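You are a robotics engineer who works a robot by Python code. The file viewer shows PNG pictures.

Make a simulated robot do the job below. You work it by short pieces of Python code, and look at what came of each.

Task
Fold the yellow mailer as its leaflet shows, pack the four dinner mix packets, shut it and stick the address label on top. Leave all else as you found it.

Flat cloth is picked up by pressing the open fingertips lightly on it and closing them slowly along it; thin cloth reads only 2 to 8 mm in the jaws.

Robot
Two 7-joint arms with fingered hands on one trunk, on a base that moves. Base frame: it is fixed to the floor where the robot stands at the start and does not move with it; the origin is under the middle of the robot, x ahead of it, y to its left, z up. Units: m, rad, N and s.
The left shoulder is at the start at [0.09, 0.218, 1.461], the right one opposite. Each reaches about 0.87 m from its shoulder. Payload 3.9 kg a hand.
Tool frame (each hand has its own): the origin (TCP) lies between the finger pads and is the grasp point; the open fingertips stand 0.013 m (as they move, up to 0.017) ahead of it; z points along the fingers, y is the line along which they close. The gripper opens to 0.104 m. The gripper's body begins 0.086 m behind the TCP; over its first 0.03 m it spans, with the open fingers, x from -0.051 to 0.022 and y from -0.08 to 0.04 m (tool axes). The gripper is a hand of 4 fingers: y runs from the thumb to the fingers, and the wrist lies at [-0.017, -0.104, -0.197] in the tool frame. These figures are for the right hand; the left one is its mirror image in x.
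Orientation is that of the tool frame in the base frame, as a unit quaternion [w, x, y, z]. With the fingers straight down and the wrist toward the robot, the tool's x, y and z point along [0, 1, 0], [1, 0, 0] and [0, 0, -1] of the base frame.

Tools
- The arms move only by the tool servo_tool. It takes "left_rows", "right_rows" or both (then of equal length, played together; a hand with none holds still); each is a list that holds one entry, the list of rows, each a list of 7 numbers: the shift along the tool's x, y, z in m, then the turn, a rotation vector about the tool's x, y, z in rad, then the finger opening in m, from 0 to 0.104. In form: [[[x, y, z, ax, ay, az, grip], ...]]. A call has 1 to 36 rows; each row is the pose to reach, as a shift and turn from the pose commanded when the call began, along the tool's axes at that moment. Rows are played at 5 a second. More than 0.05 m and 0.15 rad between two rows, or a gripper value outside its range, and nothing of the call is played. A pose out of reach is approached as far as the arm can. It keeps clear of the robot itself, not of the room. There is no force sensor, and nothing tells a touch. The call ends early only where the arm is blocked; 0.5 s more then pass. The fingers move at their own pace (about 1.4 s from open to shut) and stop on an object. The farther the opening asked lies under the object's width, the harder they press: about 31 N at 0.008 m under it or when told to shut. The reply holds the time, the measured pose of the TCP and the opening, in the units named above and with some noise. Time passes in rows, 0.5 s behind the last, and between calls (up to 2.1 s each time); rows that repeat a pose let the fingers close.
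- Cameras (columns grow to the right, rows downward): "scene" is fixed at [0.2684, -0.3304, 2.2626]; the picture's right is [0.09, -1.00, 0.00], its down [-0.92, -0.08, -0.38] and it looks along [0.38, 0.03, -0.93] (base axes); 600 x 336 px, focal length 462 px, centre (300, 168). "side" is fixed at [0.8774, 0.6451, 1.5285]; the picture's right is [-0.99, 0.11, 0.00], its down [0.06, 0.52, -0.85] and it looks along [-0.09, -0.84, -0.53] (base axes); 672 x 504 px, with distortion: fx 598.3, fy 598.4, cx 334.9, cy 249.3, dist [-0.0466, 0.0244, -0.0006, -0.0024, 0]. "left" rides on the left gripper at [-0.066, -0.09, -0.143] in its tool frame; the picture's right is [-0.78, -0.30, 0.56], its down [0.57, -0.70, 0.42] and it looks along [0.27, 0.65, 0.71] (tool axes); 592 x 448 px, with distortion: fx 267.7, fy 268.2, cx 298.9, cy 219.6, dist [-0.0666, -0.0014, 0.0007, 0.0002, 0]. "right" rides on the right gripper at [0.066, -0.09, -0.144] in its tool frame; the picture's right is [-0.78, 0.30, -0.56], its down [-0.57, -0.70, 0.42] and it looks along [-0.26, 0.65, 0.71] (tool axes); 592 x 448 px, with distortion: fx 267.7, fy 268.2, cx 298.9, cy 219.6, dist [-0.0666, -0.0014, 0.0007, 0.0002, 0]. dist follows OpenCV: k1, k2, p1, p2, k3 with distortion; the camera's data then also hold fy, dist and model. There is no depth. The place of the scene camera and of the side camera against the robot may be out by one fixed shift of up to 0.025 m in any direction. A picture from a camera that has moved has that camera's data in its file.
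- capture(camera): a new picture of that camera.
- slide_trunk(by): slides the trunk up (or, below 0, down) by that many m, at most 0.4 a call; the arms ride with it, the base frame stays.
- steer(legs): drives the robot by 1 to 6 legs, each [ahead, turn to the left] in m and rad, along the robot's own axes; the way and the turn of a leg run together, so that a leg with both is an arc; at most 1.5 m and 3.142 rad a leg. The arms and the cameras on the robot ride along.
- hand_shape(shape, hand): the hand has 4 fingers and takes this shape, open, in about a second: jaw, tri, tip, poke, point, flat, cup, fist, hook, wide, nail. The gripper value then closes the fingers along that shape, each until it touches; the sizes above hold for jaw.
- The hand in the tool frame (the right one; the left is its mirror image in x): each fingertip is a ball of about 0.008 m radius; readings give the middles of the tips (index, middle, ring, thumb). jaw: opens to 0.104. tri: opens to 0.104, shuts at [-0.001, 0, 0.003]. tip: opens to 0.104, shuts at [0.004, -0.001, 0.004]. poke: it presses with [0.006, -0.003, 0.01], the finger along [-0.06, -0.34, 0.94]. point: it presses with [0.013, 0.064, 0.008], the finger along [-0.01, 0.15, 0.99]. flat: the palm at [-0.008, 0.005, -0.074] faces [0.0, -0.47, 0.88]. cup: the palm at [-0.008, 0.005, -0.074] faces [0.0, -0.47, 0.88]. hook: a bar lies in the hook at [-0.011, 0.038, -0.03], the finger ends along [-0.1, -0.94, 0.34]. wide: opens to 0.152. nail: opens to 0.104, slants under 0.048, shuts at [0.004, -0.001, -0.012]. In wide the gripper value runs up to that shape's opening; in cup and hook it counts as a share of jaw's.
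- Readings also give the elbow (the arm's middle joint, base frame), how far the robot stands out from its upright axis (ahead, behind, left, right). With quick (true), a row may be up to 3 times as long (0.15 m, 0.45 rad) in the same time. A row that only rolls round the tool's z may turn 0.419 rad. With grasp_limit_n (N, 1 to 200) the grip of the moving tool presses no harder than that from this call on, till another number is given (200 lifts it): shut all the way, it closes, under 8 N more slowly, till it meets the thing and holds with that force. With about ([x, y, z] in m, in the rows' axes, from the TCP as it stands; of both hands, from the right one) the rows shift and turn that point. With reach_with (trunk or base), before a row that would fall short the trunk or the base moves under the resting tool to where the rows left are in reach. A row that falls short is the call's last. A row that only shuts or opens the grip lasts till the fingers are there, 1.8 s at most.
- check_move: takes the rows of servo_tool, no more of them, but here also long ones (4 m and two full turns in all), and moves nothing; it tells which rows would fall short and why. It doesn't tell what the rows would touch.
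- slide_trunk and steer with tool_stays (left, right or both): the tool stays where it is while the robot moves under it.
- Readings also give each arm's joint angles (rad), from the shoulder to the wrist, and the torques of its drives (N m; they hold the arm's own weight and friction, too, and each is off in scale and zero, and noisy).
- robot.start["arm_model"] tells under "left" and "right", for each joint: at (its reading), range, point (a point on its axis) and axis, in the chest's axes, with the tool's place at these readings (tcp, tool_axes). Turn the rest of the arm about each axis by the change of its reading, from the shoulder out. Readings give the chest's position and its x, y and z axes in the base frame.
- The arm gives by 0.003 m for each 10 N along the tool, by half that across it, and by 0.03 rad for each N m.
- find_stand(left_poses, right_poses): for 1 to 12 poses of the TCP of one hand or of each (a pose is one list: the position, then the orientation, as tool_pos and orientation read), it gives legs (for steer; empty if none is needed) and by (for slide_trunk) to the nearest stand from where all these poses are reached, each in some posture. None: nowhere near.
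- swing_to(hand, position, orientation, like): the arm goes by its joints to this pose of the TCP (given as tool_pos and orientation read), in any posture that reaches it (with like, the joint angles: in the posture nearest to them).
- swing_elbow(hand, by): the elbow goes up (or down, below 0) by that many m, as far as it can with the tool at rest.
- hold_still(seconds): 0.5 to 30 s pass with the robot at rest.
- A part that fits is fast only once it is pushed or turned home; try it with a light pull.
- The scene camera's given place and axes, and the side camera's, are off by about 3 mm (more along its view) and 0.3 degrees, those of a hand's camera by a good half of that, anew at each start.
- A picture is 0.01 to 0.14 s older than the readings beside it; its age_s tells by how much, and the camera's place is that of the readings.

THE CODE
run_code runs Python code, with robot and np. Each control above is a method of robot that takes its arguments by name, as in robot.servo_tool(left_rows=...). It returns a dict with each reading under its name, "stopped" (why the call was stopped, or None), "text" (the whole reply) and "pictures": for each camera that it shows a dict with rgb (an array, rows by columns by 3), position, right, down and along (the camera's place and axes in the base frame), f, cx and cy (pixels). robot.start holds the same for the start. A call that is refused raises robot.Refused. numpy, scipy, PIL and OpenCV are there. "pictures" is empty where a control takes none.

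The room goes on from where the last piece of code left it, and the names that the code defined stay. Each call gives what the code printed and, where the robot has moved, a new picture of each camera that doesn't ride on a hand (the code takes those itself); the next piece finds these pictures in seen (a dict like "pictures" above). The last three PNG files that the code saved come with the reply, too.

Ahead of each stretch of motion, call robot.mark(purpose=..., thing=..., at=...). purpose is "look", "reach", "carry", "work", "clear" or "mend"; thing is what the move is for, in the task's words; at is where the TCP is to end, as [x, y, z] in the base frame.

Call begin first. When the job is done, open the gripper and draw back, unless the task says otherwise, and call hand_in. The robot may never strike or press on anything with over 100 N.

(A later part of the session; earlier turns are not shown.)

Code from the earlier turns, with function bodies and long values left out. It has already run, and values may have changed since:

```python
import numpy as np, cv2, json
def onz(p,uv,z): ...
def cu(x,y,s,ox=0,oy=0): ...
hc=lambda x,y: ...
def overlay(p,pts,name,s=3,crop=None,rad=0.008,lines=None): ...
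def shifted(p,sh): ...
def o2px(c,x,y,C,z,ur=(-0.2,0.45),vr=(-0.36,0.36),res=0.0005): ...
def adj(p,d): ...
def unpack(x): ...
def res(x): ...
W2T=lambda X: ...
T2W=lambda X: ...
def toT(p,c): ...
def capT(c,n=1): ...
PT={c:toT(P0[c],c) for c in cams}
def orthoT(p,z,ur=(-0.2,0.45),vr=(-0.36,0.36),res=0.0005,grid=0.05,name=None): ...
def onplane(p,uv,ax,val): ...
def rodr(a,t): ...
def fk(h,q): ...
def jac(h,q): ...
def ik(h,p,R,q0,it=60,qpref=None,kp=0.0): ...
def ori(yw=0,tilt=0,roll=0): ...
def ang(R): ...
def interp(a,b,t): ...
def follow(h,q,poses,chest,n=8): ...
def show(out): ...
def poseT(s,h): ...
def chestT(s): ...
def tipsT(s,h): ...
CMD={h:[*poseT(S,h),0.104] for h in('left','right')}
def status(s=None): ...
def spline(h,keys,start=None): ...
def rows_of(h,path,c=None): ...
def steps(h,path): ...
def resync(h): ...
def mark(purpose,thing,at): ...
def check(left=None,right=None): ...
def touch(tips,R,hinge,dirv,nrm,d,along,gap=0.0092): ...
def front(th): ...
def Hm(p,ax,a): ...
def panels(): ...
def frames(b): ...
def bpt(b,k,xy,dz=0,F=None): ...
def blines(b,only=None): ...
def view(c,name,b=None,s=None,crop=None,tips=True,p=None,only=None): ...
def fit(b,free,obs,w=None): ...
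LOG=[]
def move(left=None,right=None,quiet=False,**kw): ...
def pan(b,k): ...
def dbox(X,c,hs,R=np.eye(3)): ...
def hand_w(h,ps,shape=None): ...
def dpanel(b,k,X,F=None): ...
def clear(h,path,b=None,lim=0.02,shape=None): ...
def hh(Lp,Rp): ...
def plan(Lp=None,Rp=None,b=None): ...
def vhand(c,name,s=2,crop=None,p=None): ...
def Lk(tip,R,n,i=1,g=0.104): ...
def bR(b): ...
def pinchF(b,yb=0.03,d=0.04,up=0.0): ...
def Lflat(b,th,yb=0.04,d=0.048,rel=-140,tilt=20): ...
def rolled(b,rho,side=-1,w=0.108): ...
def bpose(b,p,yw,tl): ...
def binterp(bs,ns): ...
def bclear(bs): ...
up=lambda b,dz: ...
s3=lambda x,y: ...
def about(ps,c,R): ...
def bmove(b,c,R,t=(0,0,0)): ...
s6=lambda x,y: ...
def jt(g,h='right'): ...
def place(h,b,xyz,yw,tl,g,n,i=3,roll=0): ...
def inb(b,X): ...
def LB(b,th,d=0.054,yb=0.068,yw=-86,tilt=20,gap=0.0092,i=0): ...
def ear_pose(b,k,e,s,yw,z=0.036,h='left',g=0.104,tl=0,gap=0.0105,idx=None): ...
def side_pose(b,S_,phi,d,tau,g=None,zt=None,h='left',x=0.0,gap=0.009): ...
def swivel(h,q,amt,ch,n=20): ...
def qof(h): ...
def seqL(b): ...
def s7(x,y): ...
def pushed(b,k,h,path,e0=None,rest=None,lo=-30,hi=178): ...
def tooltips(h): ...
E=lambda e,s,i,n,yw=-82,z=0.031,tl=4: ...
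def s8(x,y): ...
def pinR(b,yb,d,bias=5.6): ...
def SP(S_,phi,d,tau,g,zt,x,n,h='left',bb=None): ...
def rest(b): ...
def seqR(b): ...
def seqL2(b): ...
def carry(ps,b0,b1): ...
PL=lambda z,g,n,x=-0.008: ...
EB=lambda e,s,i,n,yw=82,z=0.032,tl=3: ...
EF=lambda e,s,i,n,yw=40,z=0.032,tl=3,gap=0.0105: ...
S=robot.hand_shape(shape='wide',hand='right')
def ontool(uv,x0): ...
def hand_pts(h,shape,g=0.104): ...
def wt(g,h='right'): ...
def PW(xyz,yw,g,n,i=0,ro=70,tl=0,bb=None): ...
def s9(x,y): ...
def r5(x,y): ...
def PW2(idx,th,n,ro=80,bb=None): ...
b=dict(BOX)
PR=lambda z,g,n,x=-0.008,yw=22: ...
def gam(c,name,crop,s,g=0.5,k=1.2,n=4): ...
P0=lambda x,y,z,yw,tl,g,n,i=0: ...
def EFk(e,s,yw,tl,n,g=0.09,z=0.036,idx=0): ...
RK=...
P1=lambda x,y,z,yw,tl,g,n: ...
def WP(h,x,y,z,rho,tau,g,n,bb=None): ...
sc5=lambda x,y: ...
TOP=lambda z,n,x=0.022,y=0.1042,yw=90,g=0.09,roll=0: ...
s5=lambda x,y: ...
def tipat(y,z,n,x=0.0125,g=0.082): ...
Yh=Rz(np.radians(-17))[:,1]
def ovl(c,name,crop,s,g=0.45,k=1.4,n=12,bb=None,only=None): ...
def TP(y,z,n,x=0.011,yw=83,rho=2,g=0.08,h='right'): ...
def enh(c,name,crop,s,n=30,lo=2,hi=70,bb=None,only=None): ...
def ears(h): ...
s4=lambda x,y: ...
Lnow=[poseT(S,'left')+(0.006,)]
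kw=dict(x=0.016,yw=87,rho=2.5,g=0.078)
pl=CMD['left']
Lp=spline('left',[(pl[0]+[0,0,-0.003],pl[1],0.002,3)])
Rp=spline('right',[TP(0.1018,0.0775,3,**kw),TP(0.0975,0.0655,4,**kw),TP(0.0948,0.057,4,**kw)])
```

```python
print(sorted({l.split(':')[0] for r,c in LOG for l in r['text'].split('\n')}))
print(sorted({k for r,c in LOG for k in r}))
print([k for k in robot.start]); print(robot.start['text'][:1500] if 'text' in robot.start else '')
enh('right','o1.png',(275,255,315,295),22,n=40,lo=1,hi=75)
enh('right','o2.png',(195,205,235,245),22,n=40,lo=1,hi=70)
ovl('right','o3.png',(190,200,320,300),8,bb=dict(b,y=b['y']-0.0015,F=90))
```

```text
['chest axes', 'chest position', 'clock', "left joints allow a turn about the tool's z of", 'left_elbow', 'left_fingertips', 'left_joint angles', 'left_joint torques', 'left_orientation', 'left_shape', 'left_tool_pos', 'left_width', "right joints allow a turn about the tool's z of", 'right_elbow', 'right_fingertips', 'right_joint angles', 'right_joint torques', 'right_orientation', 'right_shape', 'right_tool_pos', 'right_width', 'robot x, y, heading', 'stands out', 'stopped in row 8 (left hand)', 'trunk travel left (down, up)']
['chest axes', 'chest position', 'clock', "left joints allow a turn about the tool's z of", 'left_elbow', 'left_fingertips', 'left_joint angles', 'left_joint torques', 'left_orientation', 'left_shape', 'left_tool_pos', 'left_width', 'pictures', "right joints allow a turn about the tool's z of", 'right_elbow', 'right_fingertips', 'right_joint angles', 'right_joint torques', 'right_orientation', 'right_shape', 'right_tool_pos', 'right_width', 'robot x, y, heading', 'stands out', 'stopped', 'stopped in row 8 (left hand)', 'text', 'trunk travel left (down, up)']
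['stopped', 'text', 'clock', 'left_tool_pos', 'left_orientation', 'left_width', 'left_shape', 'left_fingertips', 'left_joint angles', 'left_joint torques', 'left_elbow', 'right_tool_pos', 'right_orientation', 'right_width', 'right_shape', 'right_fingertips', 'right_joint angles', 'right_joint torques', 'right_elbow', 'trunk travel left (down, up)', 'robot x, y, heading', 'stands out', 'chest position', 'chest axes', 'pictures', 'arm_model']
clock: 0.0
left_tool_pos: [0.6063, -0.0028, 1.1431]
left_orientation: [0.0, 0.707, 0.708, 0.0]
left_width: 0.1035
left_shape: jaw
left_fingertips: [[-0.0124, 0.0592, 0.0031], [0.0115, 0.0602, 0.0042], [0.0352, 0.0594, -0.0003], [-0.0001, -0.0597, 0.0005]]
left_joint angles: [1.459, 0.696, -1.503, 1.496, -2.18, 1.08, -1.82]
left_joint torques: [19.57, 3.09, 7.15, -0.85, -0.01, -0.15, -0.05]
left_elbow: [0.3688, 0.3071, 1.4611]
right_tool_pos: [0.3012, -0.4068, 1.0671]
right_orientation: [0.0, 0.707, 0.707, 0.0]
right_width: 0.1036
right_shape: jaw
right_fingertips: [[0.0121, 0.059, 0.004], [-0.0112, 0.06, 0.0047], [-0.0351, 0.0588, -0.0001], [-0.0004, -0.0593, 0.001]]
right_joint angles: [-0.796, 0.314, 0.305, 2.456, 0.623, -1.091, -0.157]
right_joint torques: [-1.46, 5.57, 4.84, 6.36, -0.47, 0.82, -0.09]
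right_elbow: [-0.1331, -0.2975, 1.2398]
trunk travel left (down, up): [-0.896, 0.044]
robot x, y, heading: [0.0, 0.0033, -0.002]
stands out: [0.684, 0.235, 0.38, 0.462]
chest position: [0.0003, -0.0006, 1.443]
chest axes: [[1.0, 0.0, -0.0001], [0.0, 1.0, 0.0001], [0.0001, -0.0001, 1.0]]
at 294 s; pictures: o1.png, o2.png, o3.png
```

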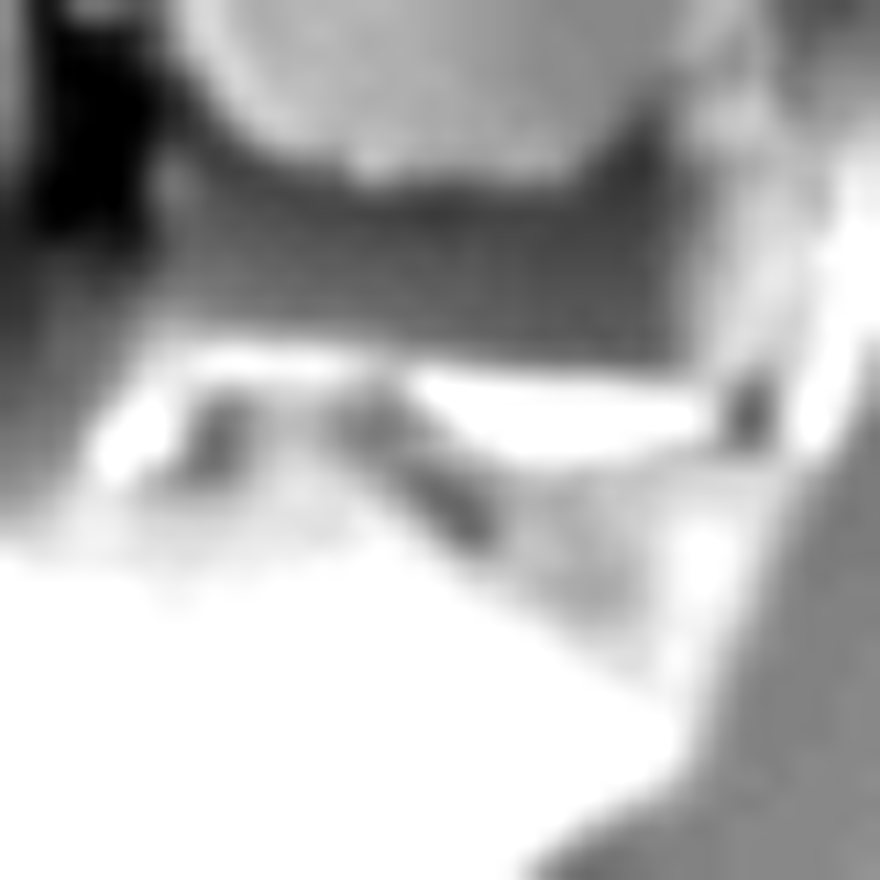

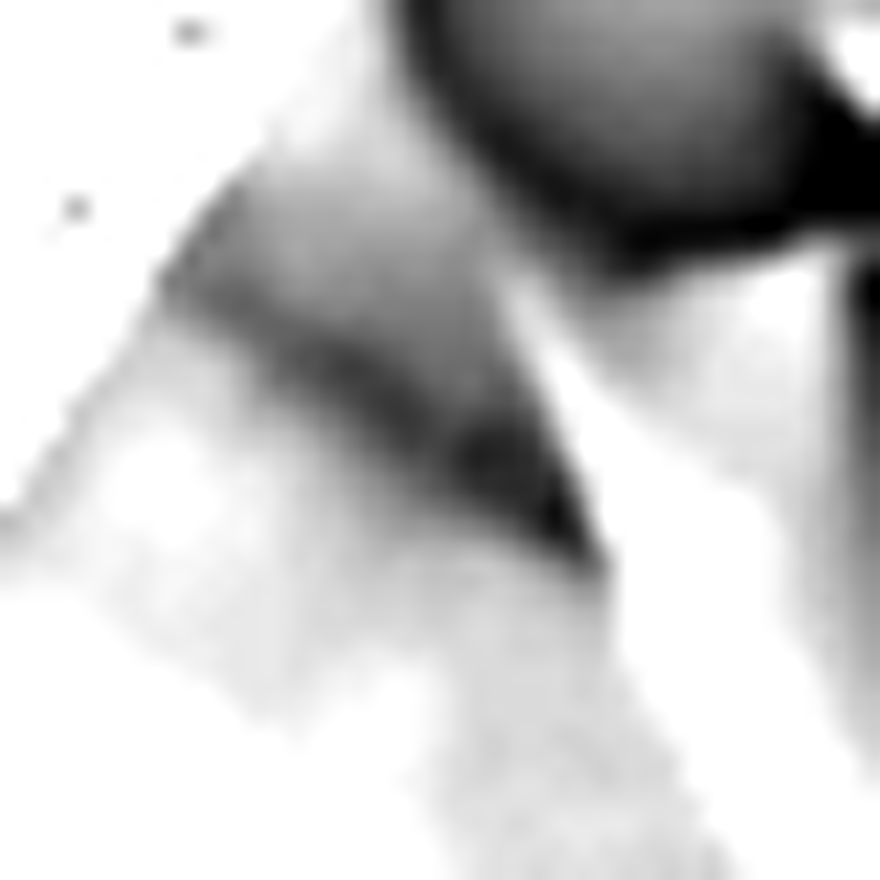

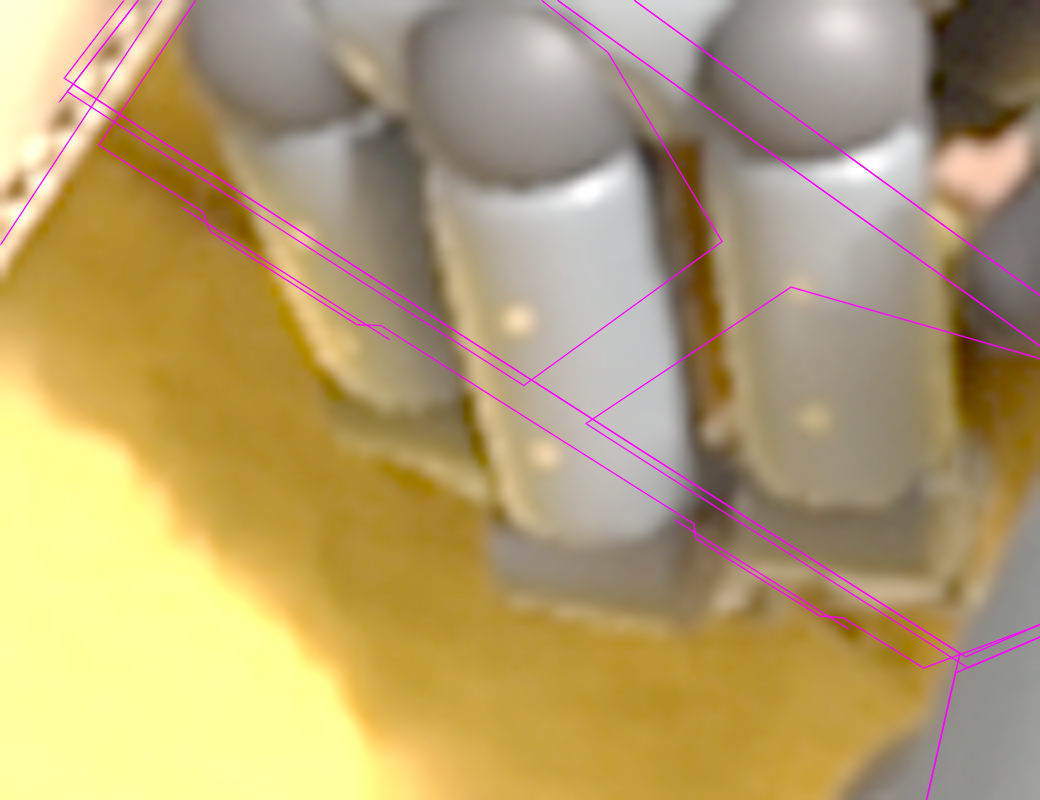

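```python
pl=CMD['left']; up=np.array([0,0,1.])
Lp=spline('left',[(pl[0]-0.001*Yh+0.004*up,pl[1],0.011,4),(pl[0]+0.004*up,pl[1],0.001,3)])
Lp+=[Lp[-1]]
move(Lp)
print(inb(b,tipsT(S,'left')).round(4)); print(inb(b,tipsT(S,'right')).round(4))
enh('right','o1.png',(275,255,315,295),22,n=40,lo=1,hi=75)
pl=CMD['left']
Lp=spline('left',[(pl[0]-0.001*Yh,pl[1],0.012,3),(pl[0]-0.005*Yh+0.005*up,pl[1],0.024,3)])
mark('clear','mailer: let go of the left wall',Lp[-1][0])
move(Lp)
print(inb(b,tipsT(S,'left')).round(4)); print(inb(b,tipsT(S,'right')).round(4))
gam('left','o2.png',(200,130,400,330),5,g=0.45,k=1.5,n=12)
gam('right','o3.png',(170,170,370,330),5,g=0.5,k=1.3,n=12)
```

```text
t 296.5 stopped None chest [-0.531  0.318  0.464]
left jaw [-0.0064  0.3386  0.0226] [-105.6   -1.5   46.2] w 0.0075 dev [-2.   0.2  1.6] [ 0.1 -0.2  0. ] elb [-0.27  0.72  0.33] q [0.778, 0.848, -1.534, 1.6, -0.55, 0.009, 0.478]
   tips [[-0.0123, 0.3298, 0.0143], [-0.0004, 0.3261, 0.0294], [0.0115, 0.3241, 0.0442], [-0.0027, 0.3478, 0.0214]]
right wide [-0.0246  0.2899  0.0745] [73.4  3.1 -2.4] w 0.0772 dev [ 0.8  4.9 14.1] [ 2.8 -0.7 -0.1] elb [-0.23 -0.09  0.41] q [1.021, 1.037, -1.513, 1.97, 1.121, -0.459, 0.01]
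   tips [[-0.0219, 0.3385, 0.0732], [-0.0005, 0.3307, 0.0732], [0.0209, 0.3247, 0.0779], [-0.038, 0.2436, 0.0689]]
[[0.0047 0.095  0.0143]
 [0.0172 0.0943 0.0294]
 [0.0292 0.0951 0.0442]
 [0.0099 0.1149 0.0214]]
[[-6.600e-03  1.013e-01  7.320e-02]
 [ 1.600e-02  9.870e-02  7.320e-02]
 [ 3.820e-02  9.790e-02  7.790e-02]
 [-1.000e-04  5.300e-03  6.890e-02]]
t 298.8 stopped None chest [-0.531  0.318  0.464]
left jaw [-0.0062  0.3344  0.0261] [-105.7   -1.3   46.4] w 0.0231 dev [-0.4  0.8  0.1] [-0.1 -0.3 -0.1] elb [-0.27  0.73  0.33] q [0.796, 0.846, -1.546, 1.607, -0.543, -0.003, 0.487]
   tips [[-0.0147, 0.316, 0.0161], [-0.002, 0.3136, 0.0319], [0.0087, 0.3086, 0.0486], [0.0021, 0.3543, 0.0244]]
right wide [-0.0248  0.2894  0.0746] [73.2  3.1 -2.5] w 0.077 dev [ 0.7  4.4 14.2] [ 2.8 -0.8 -0.2] elb [-0.22 -0.09  0.41] q [1.019, 1.037, -1.513, 1.97, 1.115, -0.461, 0.016]
   tips [[-0.0219, 0.338, 0.0734], [-0.0005, 0.3302, 0.0734], [0.0208, 0.3241, 0.0781], [-0.0383, 0.2432, 0.069]]
[[0.0056 0.0811 0.0161]
 [0.0185 0.0818 0.0319]
 [0.0301 0.0794 0.0486]
 [0.013  0.1223 0.0244]]
[[-0.0066  0.1008  0.0734]
 [ 0.0161  0.0982  0.0734]
 [ 0.0383  0.0973  0.0781]
 [-0.0002  0.0048  0.069 ]]
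at 299 s; pictures: scene, side, o1.png, o2.png, o3.png
```

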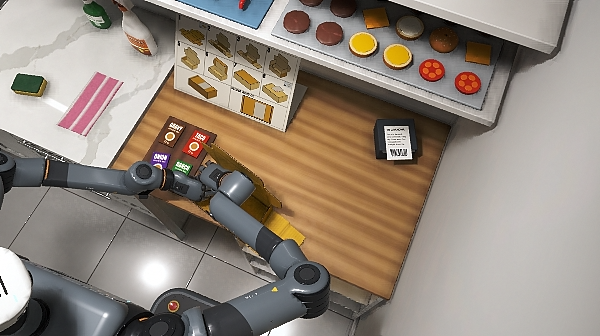

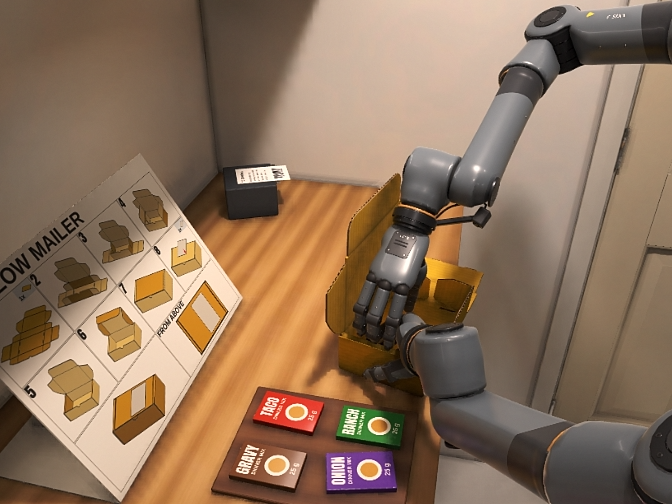

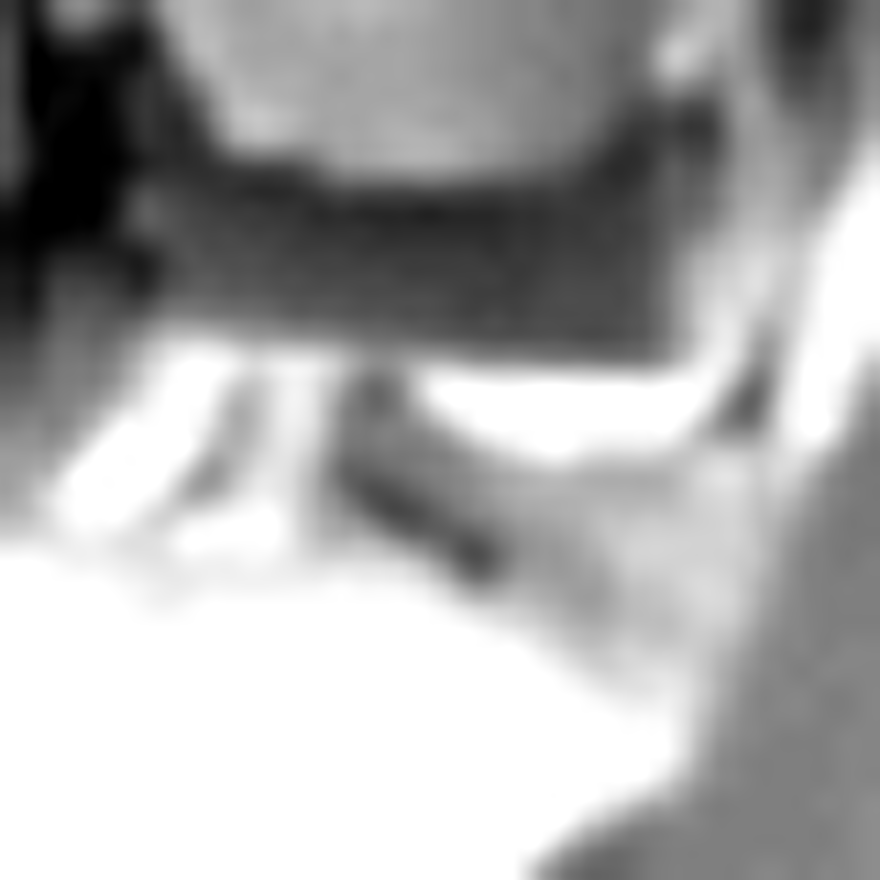

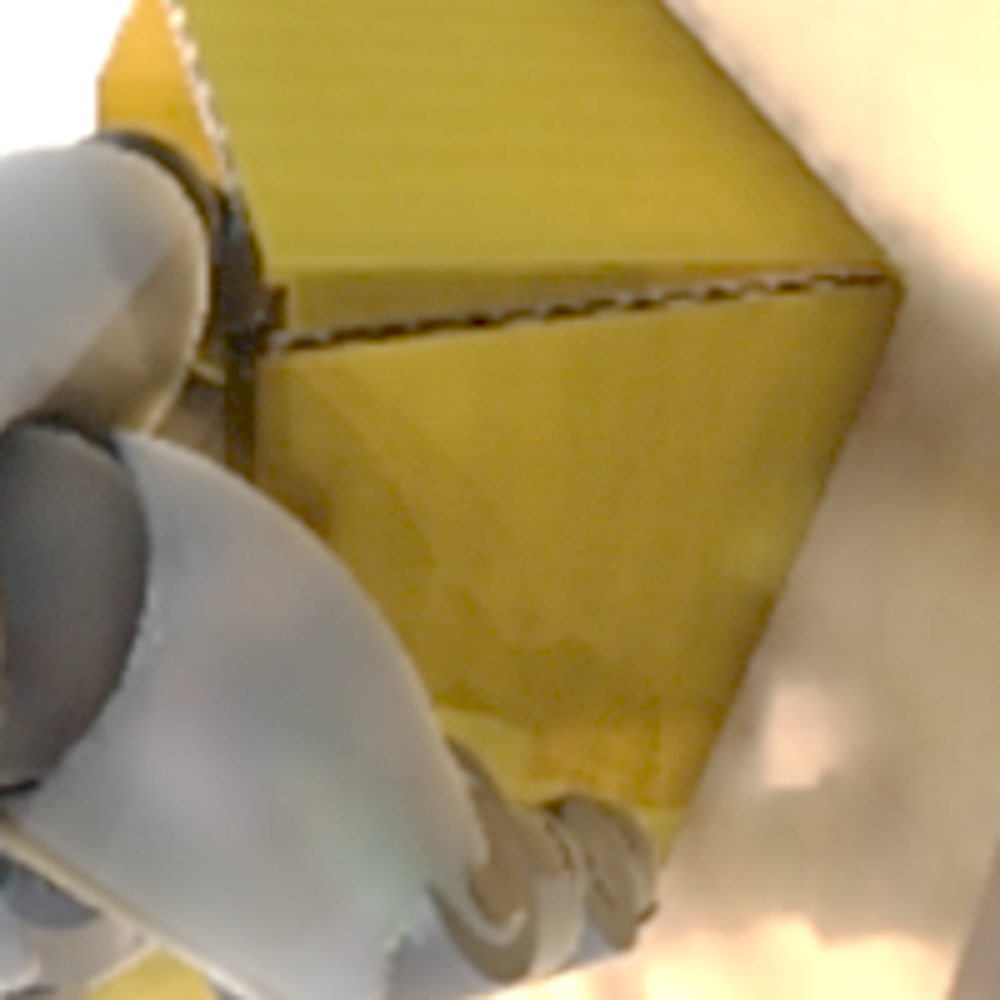

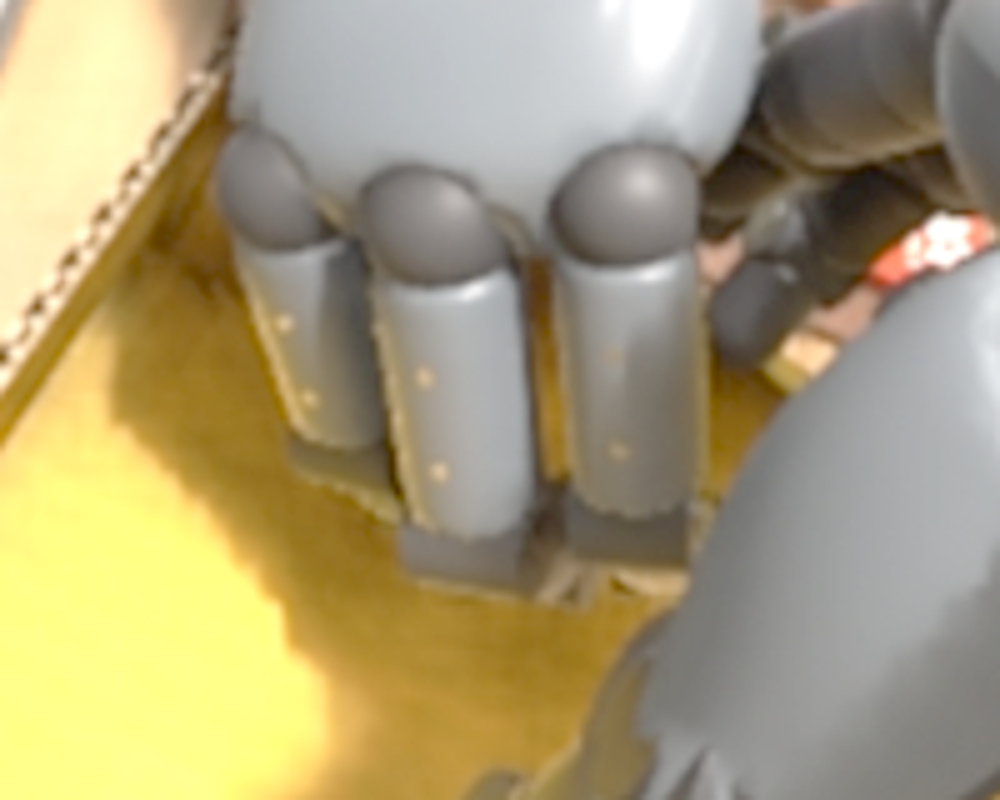

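```python
import inspect
print(b, kw, RK)
status()
```

```text
{'x': -0.039171502980758534, 'y': 0.2384717240779722, 'z': 0.002, 'yaw': -13.555585201260074, 'pitch': 0, 'roll': 0, 'F': 91.83945135388848, 'B': 89.72322712568682, 'lid': 1.1318244696650035, 'tuck': 0, 'eFL': 90, 'eBL': 90, 'SL': 90, 'rL': 90, 'IL': 90, 'wL': 0, 'eFR': 88, 'eBR': 86, 'SR': 0, 'rR': 0, 'IR': 0, 'wR': 0} {'x': 0.016, 'yw': 87, 'rho': 2.5, 'g': 0.078} [(-10, 0, 0.05, 66, 0.104, None), (5, 2, 0.05, 66, 0.104, None), (25, 6, 0.05, 66, 0.104, None), (48, 9, 0.05, 66, 0.104, None), (70, 10, 0.05, 65, 0.104, None), (89, 14, 0.052, 62, 0.1, None), (91, 38, 0.051, 56, 0.092, None), (91, 64, 0.049, 46, 0.078, None), (90, 92, 0.047, None, None, 0.034), (90, 120, 0.046, None, None, 0.034), (92, 146, 0.043, None, None, 0.033), (91, 163, 0.043, None, None, 0.028), (90, 178, 0.043, None, None, 0.024)]
t 298.8 stopped None chest [-0.531  0.318  0.464]
left jaw [-0.0062  0.3344  0.0261] [-105.7   -1.3   46.4] w 0.0231 dev [-0.4  0.8  0.1] [-0.1 -0.3 -0.1] elb [-0.27  0.73  0.33] q [0.796, 0.846, -1.546, 1.607, -0.543, -0.003, 0.487]
   tips [[-0.0147, 0.316, 0.0161], [-0.002, 0.3136, 0.0319], [0.0087, 0.3086, 0.0486], [0.0021, 0.3543, 0.0244]]
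right wide [-0.0248  0.2894  0.0746] [73.2  3.1 -2.5] w 0.077 dev [ 0.7  4.4 14.2] [ 2.8 -0.8 -0.2] elb [-0.22 -0.09  0.41] q [1.019, 1.037, -1.513, 1.97, 1.115, -0.461, 0.016]
   tips [[-0.0219, 0.338, 0.0734], [-0.0005, 0.3302, 0.0734], [0.0208, 0.3241, 0.0781], [-0.0383, 0.2432, 0.069]]
at 299 s; pictures: none, as the robot has not moved
```

```python
Rp=spline('right',[TP(0.0975,0.0655,3,**kw),TP(0.102,0.076,3,**kw),TP(0.100,0.10,3,**kw)])
plan(None,Rp,b)
mark('clear','mailer left side wall',Rp[-1][0])
r=move(None,Rp)
status()
gam('right','o1.png',(170,170,330,290),5)
gam('left','o2.png',(150,100,450,330),3)
gam('side','o3.png',(300,160,520,340),4,g=0.8,k=1.0)
```

```text
right n 9 steps [0.011 0.   ]
  err 0.000 ymin -0.09 marg 0.49
  q [ 1.09  1.06 -1.5   2.02  1.17 -0.56  0.03] err 0.000 elb [-0.22 -0.09  0.43] wr [-0.05  0.19  0.3 ] ymin -0.09 marg 0.49 j4
every row is in reach
right 
  right near: B 19mm(rtip@0), lid 16mm(flange@0), tuck 6mm(wrist@0), eFL 4mm(itip@0), eBL 2mm(mtip@0), SL -1mm(itip@3), rL -6mm(itip@3), IL -6mm(itip@3), wL 16mm(rpip@8)
  hand-hand (np.float64(0.0), 'palm', 'ipip', 1)
t 301.7 stopped None chest [-0.529  0.318  0.462]
left jaw [-0.0033  0.3342  0.0244] [-105.6   -1.5   46.1] w 0.0231 dev [ 2.6  0.6 -1.6] [ 0.1 -0.1 -0. ] elb [-0.27  0.72  0.33] q [0.794, 0.846, -1.546, 1.609, -0.545, -0.005, 0.487]
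   tips [[-0.0118, 0.3159, 0.0144], [0.001, 0.3135, 0.0301], [0.0117, 0.3084, 0.0467], [0.005, 0.3542, 0.0227]]
right wide [-0.0246  0.2895  0.1035] [73.3  0.2 -2.4] w 0.0783 dev [-0.3 -0.6  0.1] [ 0.1  0.1 -0.1] elb [-0.22 -0.09  0.43] q [1.082, 1.063, -1.489, 2.032, 1.162, -0.564, 0.042]
   tips [[-0.0218, 0.3379, 0.0999], [0.0003, 0.3316, 0.1002], [0.021, 0.3244, 0.1045], [-0.0381, 0.243, 0.1004]]
t 301.7 stopped None chest [-0.529  0.318  0.462]
left jaw [-0.0033  0.3342  0.0244] [-105.6   -1.5   46.1] w 0.0231 dev [ 2.6  0.6 -1.6] [ 0.1 -0.1 -0. ] elb [-0.27  0.72  0.33] q [0.794, 0.846, -1.546, 1.609, -0.545, -0.005, 0.487]
   tips [[-0.0118, 0.3159, 0.0144], [0.001, 0.3135, 0.0301], [0.0117, 0.3084, 0.0467], [0.005, 0.3542, 0.0227]]
right wide [-0.0246  0.2895  0.1035] [73.3  0.2 -2.4] w 0.0783 dev [-0.3 -0.6  0.1] [ 0.1  0.1 -0.1] elb [-0.22 -0.09  0.43] q [1.082, 1.063, -1.489, 2.032, 1.162, -0.564, 0.042]
   tips [[-0.0218, 0.3379, 0.0999], [0.0003, 0.3316, 0.1002], [0.021, 0.3244, 0.1045], [-0.0381, 0.243, 0.1004]]
at 302 s; pictures: scene, side, o1.png, o2.png, o3.png
```

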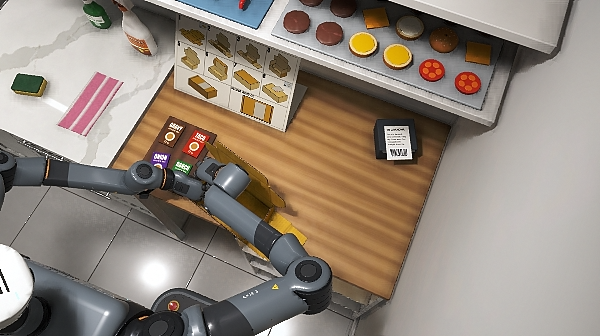

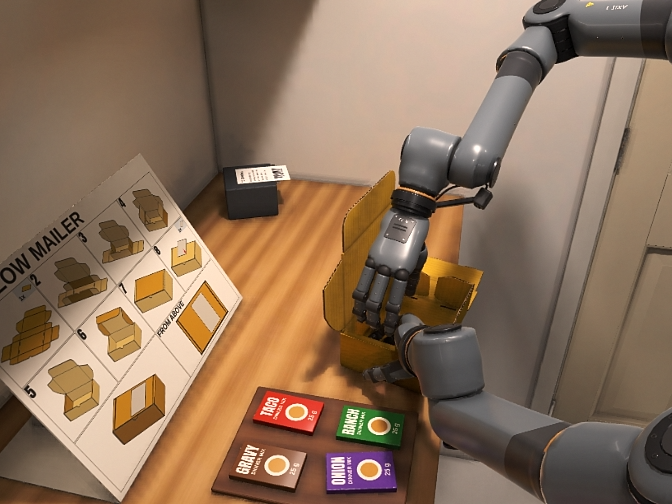

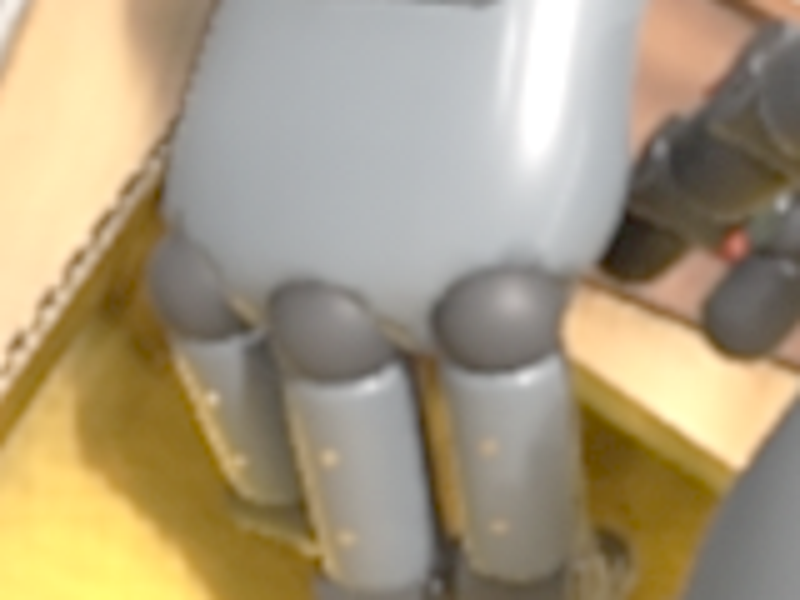

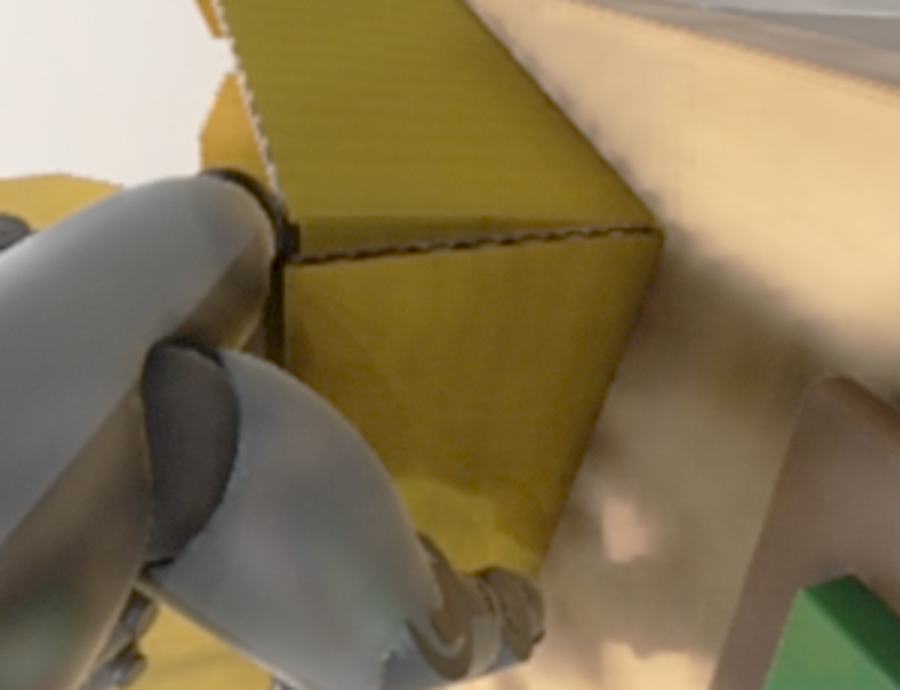

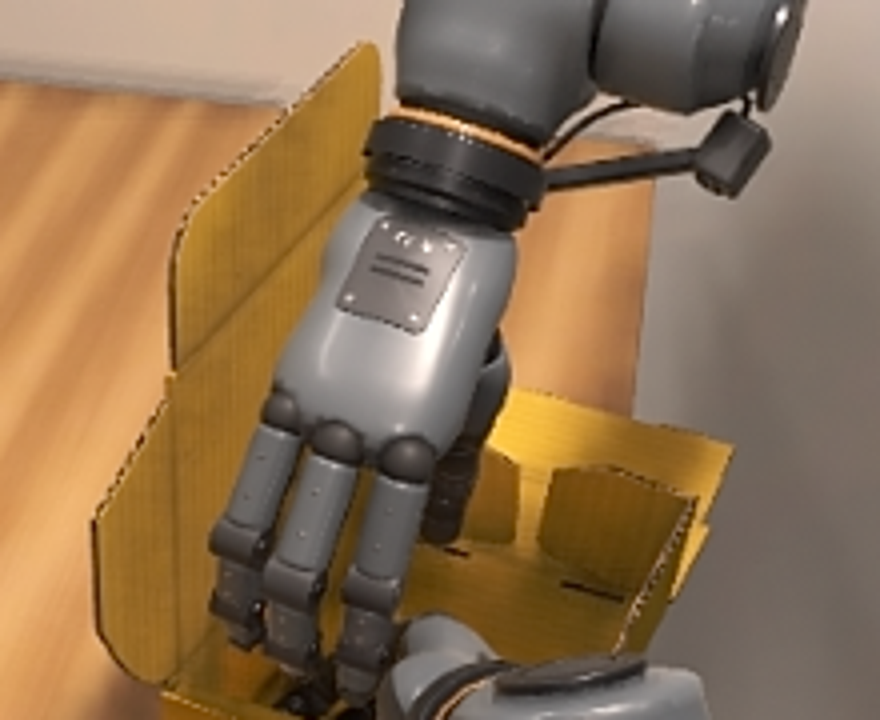

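```python
gam('right','o1.png',(0,0,592,448),2)
gam('right','o2.png',(170,220,330,340),6)
gam('left','o3.png',(0,0,592,448),2)
```

```text
at 302 s; pictures: o1.png, o2.png, o3.png
```

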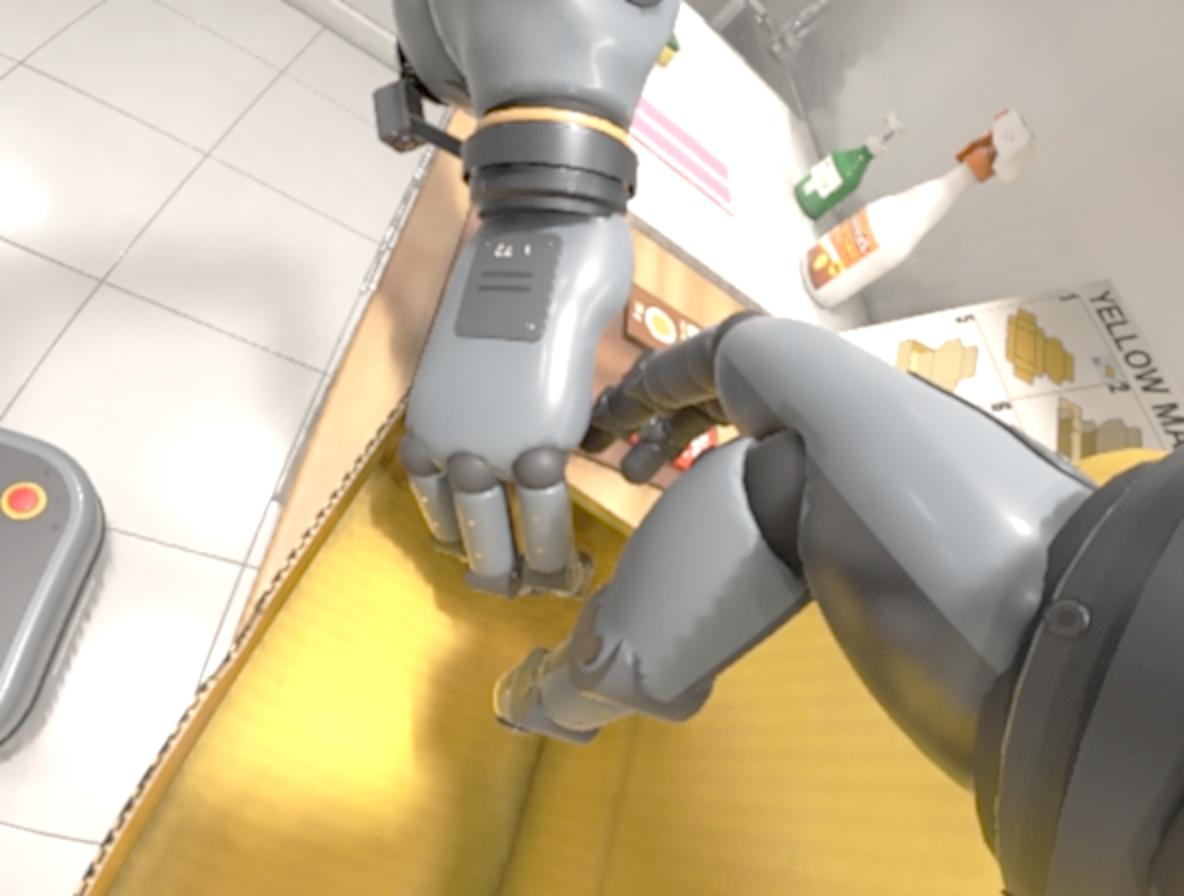

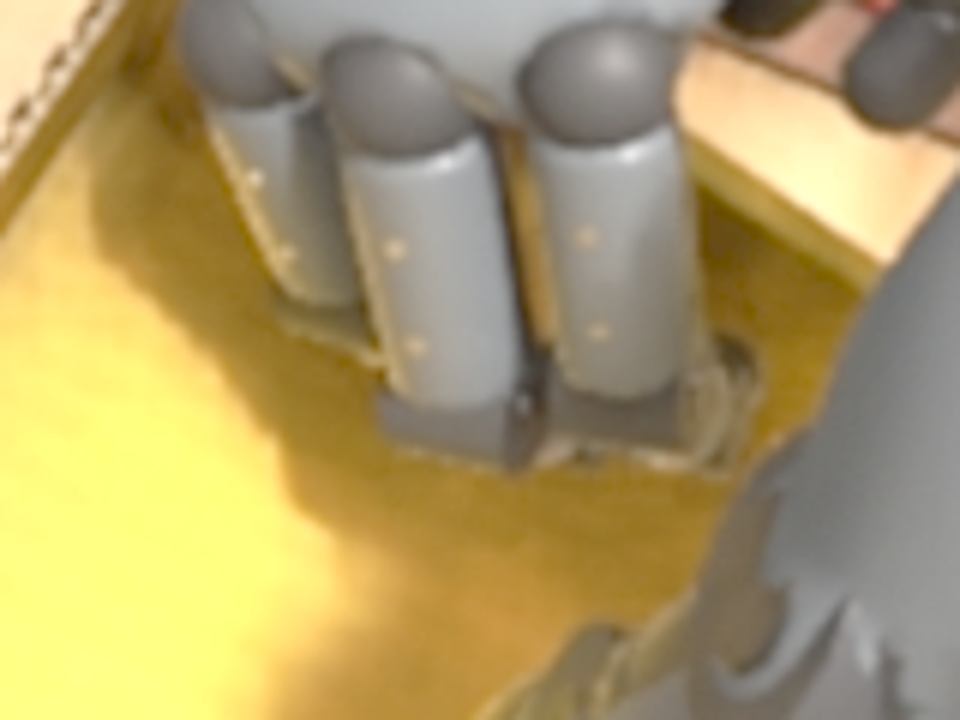

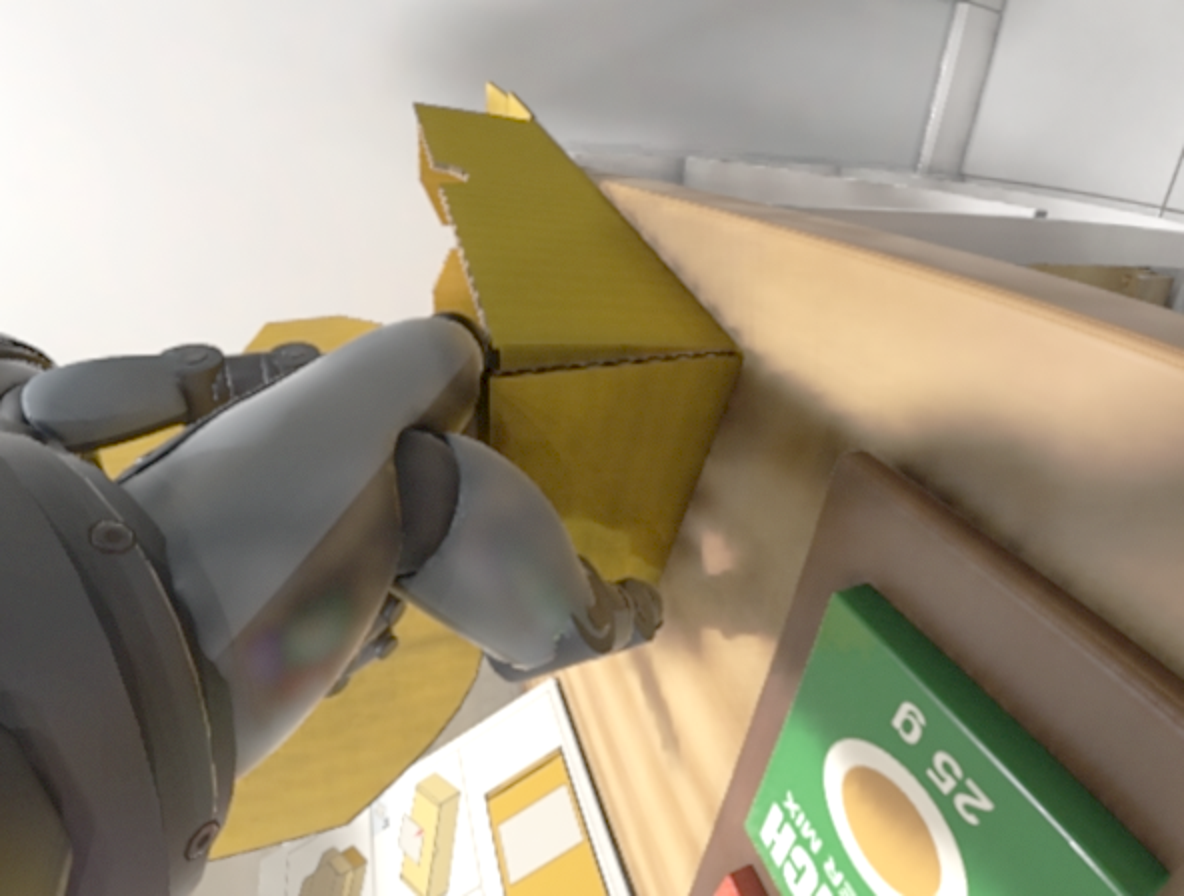

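```python
gam('right','o1.png',(170,200,250,290),10,g=0.8,k=1.3,n=8)
ovl('right','o2.png',(170,200,330,320),6)
gam('left','o3.png',(220,150,280,240),10,n=8)
```

```text
at 302 s; pictures: o1.png, o2.png, o3.png
```

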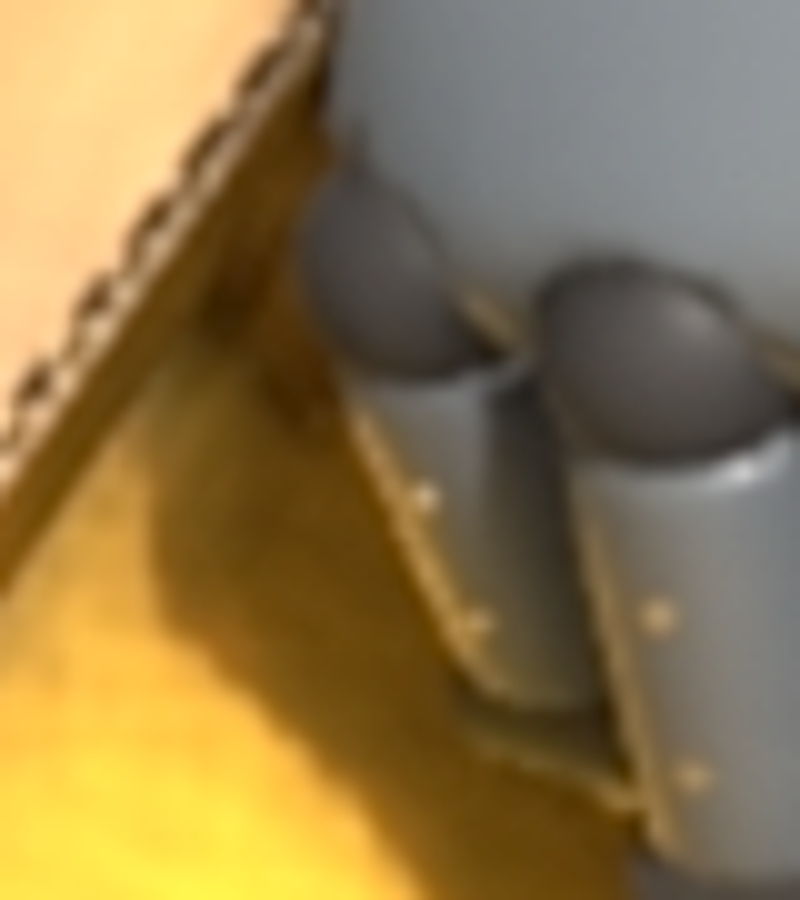

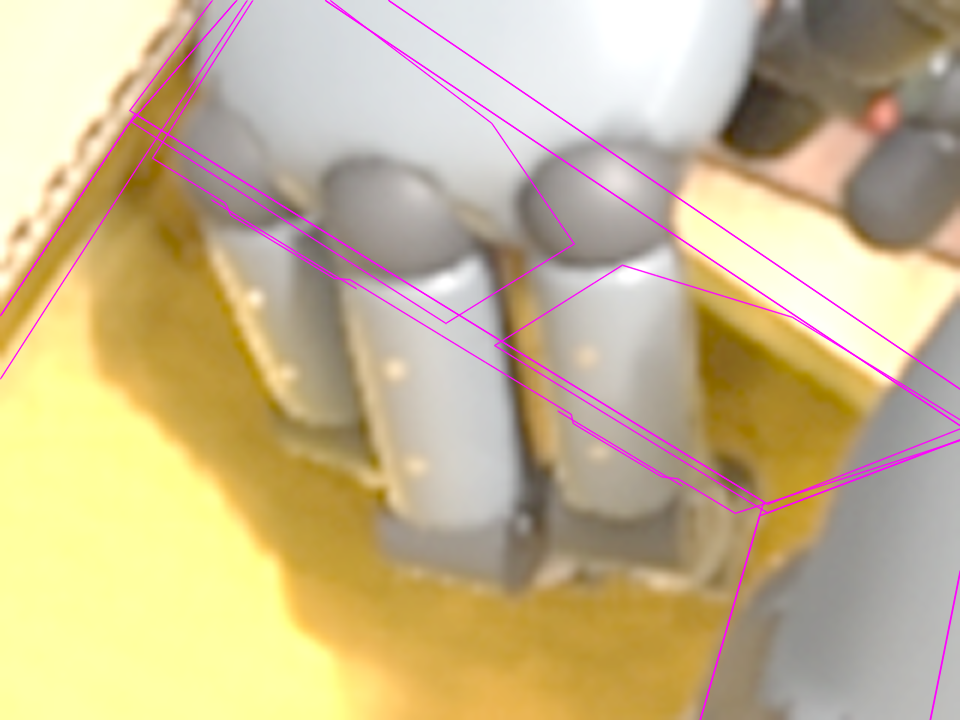

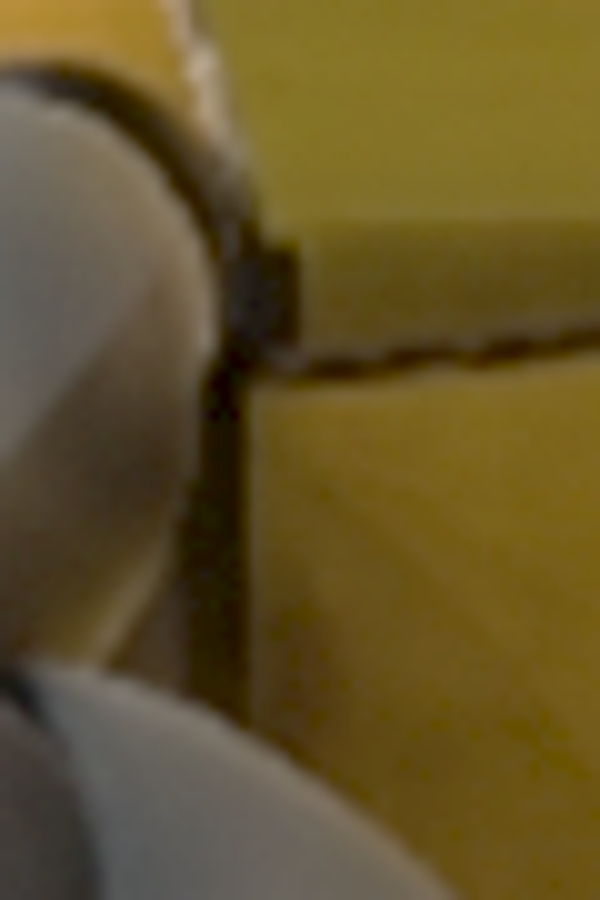

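```python
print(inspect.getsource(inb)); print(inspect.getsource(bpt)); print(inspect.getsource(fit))
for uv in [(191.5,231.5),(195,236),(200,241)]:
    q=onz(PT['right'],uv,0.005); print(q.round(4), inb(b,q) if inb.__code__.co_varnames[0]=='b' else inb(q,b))
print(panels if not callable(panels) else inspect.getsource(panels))
```

```text
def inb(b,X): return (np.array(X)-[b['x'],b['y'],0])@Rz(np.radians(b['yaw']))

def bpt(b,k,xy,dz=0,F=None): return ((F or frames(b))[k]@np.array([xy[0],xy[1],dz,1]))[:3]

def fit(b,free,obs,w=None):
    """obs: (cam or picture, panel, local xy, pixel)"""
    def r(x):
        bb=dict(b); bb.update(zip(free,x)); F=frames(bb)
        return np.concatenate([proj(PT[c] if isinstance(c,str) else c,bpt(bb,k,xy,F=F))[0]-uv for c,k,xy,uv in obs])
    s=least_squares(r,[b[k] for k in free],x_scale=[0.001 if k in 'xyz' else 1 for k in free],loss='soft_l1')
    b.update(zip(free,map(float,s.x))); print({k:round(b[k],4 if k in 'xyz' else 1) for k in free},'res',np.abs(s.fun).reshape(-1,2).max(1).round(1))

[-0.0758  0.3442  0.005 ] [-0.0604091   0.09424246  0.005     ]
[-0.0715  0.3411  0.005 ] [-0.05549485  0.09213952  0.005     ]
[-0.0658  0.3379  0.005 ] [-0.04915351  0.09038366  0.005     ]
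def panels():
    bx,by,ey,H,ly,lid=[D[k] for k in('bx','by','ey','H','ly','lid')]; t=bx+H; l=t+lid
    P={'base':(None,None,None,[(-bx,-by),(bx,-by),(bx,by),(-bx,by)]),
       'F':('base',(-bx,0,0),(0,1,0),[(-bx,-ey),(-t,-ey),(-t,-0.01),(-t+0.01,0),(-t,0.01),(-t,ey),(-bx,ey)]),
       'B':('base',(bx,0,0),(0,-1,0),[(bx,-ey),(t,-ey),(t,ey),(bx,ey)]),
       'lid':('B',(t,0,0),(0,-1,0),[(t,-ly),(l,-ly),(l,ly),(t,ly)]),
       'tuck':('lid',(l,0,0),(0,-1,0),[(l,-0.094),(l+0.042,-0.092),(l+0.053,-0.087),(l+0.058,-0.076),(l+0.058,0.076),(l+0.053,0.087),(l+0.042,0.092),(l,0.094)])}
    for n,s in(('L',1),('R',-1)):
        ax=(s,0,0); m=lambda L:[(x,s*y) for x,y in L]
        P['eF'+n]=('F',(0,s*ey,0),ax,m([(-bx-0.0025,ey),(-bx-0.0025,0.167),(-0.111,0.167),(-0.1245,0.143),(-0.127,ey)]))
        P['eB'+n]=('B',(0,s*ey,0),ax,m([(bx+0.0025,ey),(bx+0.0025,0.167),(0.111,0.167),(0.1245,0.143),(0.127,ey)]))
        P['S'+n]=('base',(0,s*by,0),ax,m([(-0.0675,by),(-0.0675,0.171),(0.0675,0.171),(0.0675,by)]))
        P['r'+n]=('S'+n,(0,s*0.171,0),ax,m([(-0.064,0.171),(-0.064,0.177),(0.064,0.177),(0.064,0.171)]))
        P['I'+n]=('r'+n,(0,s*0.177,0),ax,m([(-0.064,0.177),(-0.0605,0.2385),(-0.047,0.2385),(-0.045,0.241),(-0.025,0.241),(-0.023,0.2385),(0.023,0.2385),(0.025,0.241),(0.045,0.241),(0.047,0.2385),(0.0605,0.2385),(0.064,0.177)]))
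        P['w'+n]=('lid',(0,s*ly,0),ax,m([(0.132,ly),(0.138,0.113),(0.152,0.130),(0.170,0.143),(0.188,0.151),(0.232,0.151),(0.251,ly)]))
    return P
at 302 s; pictures: none, as the robot has not moved
```

```python
ovl('left','o1.png',(190,30,390,310),4,n=4)
ovl('side','o2.png',(300,160,520,400),4,g=0.8,k=1.1,n=4)
```

```text
at 302 s; pictures: o1.png, o2.png
```

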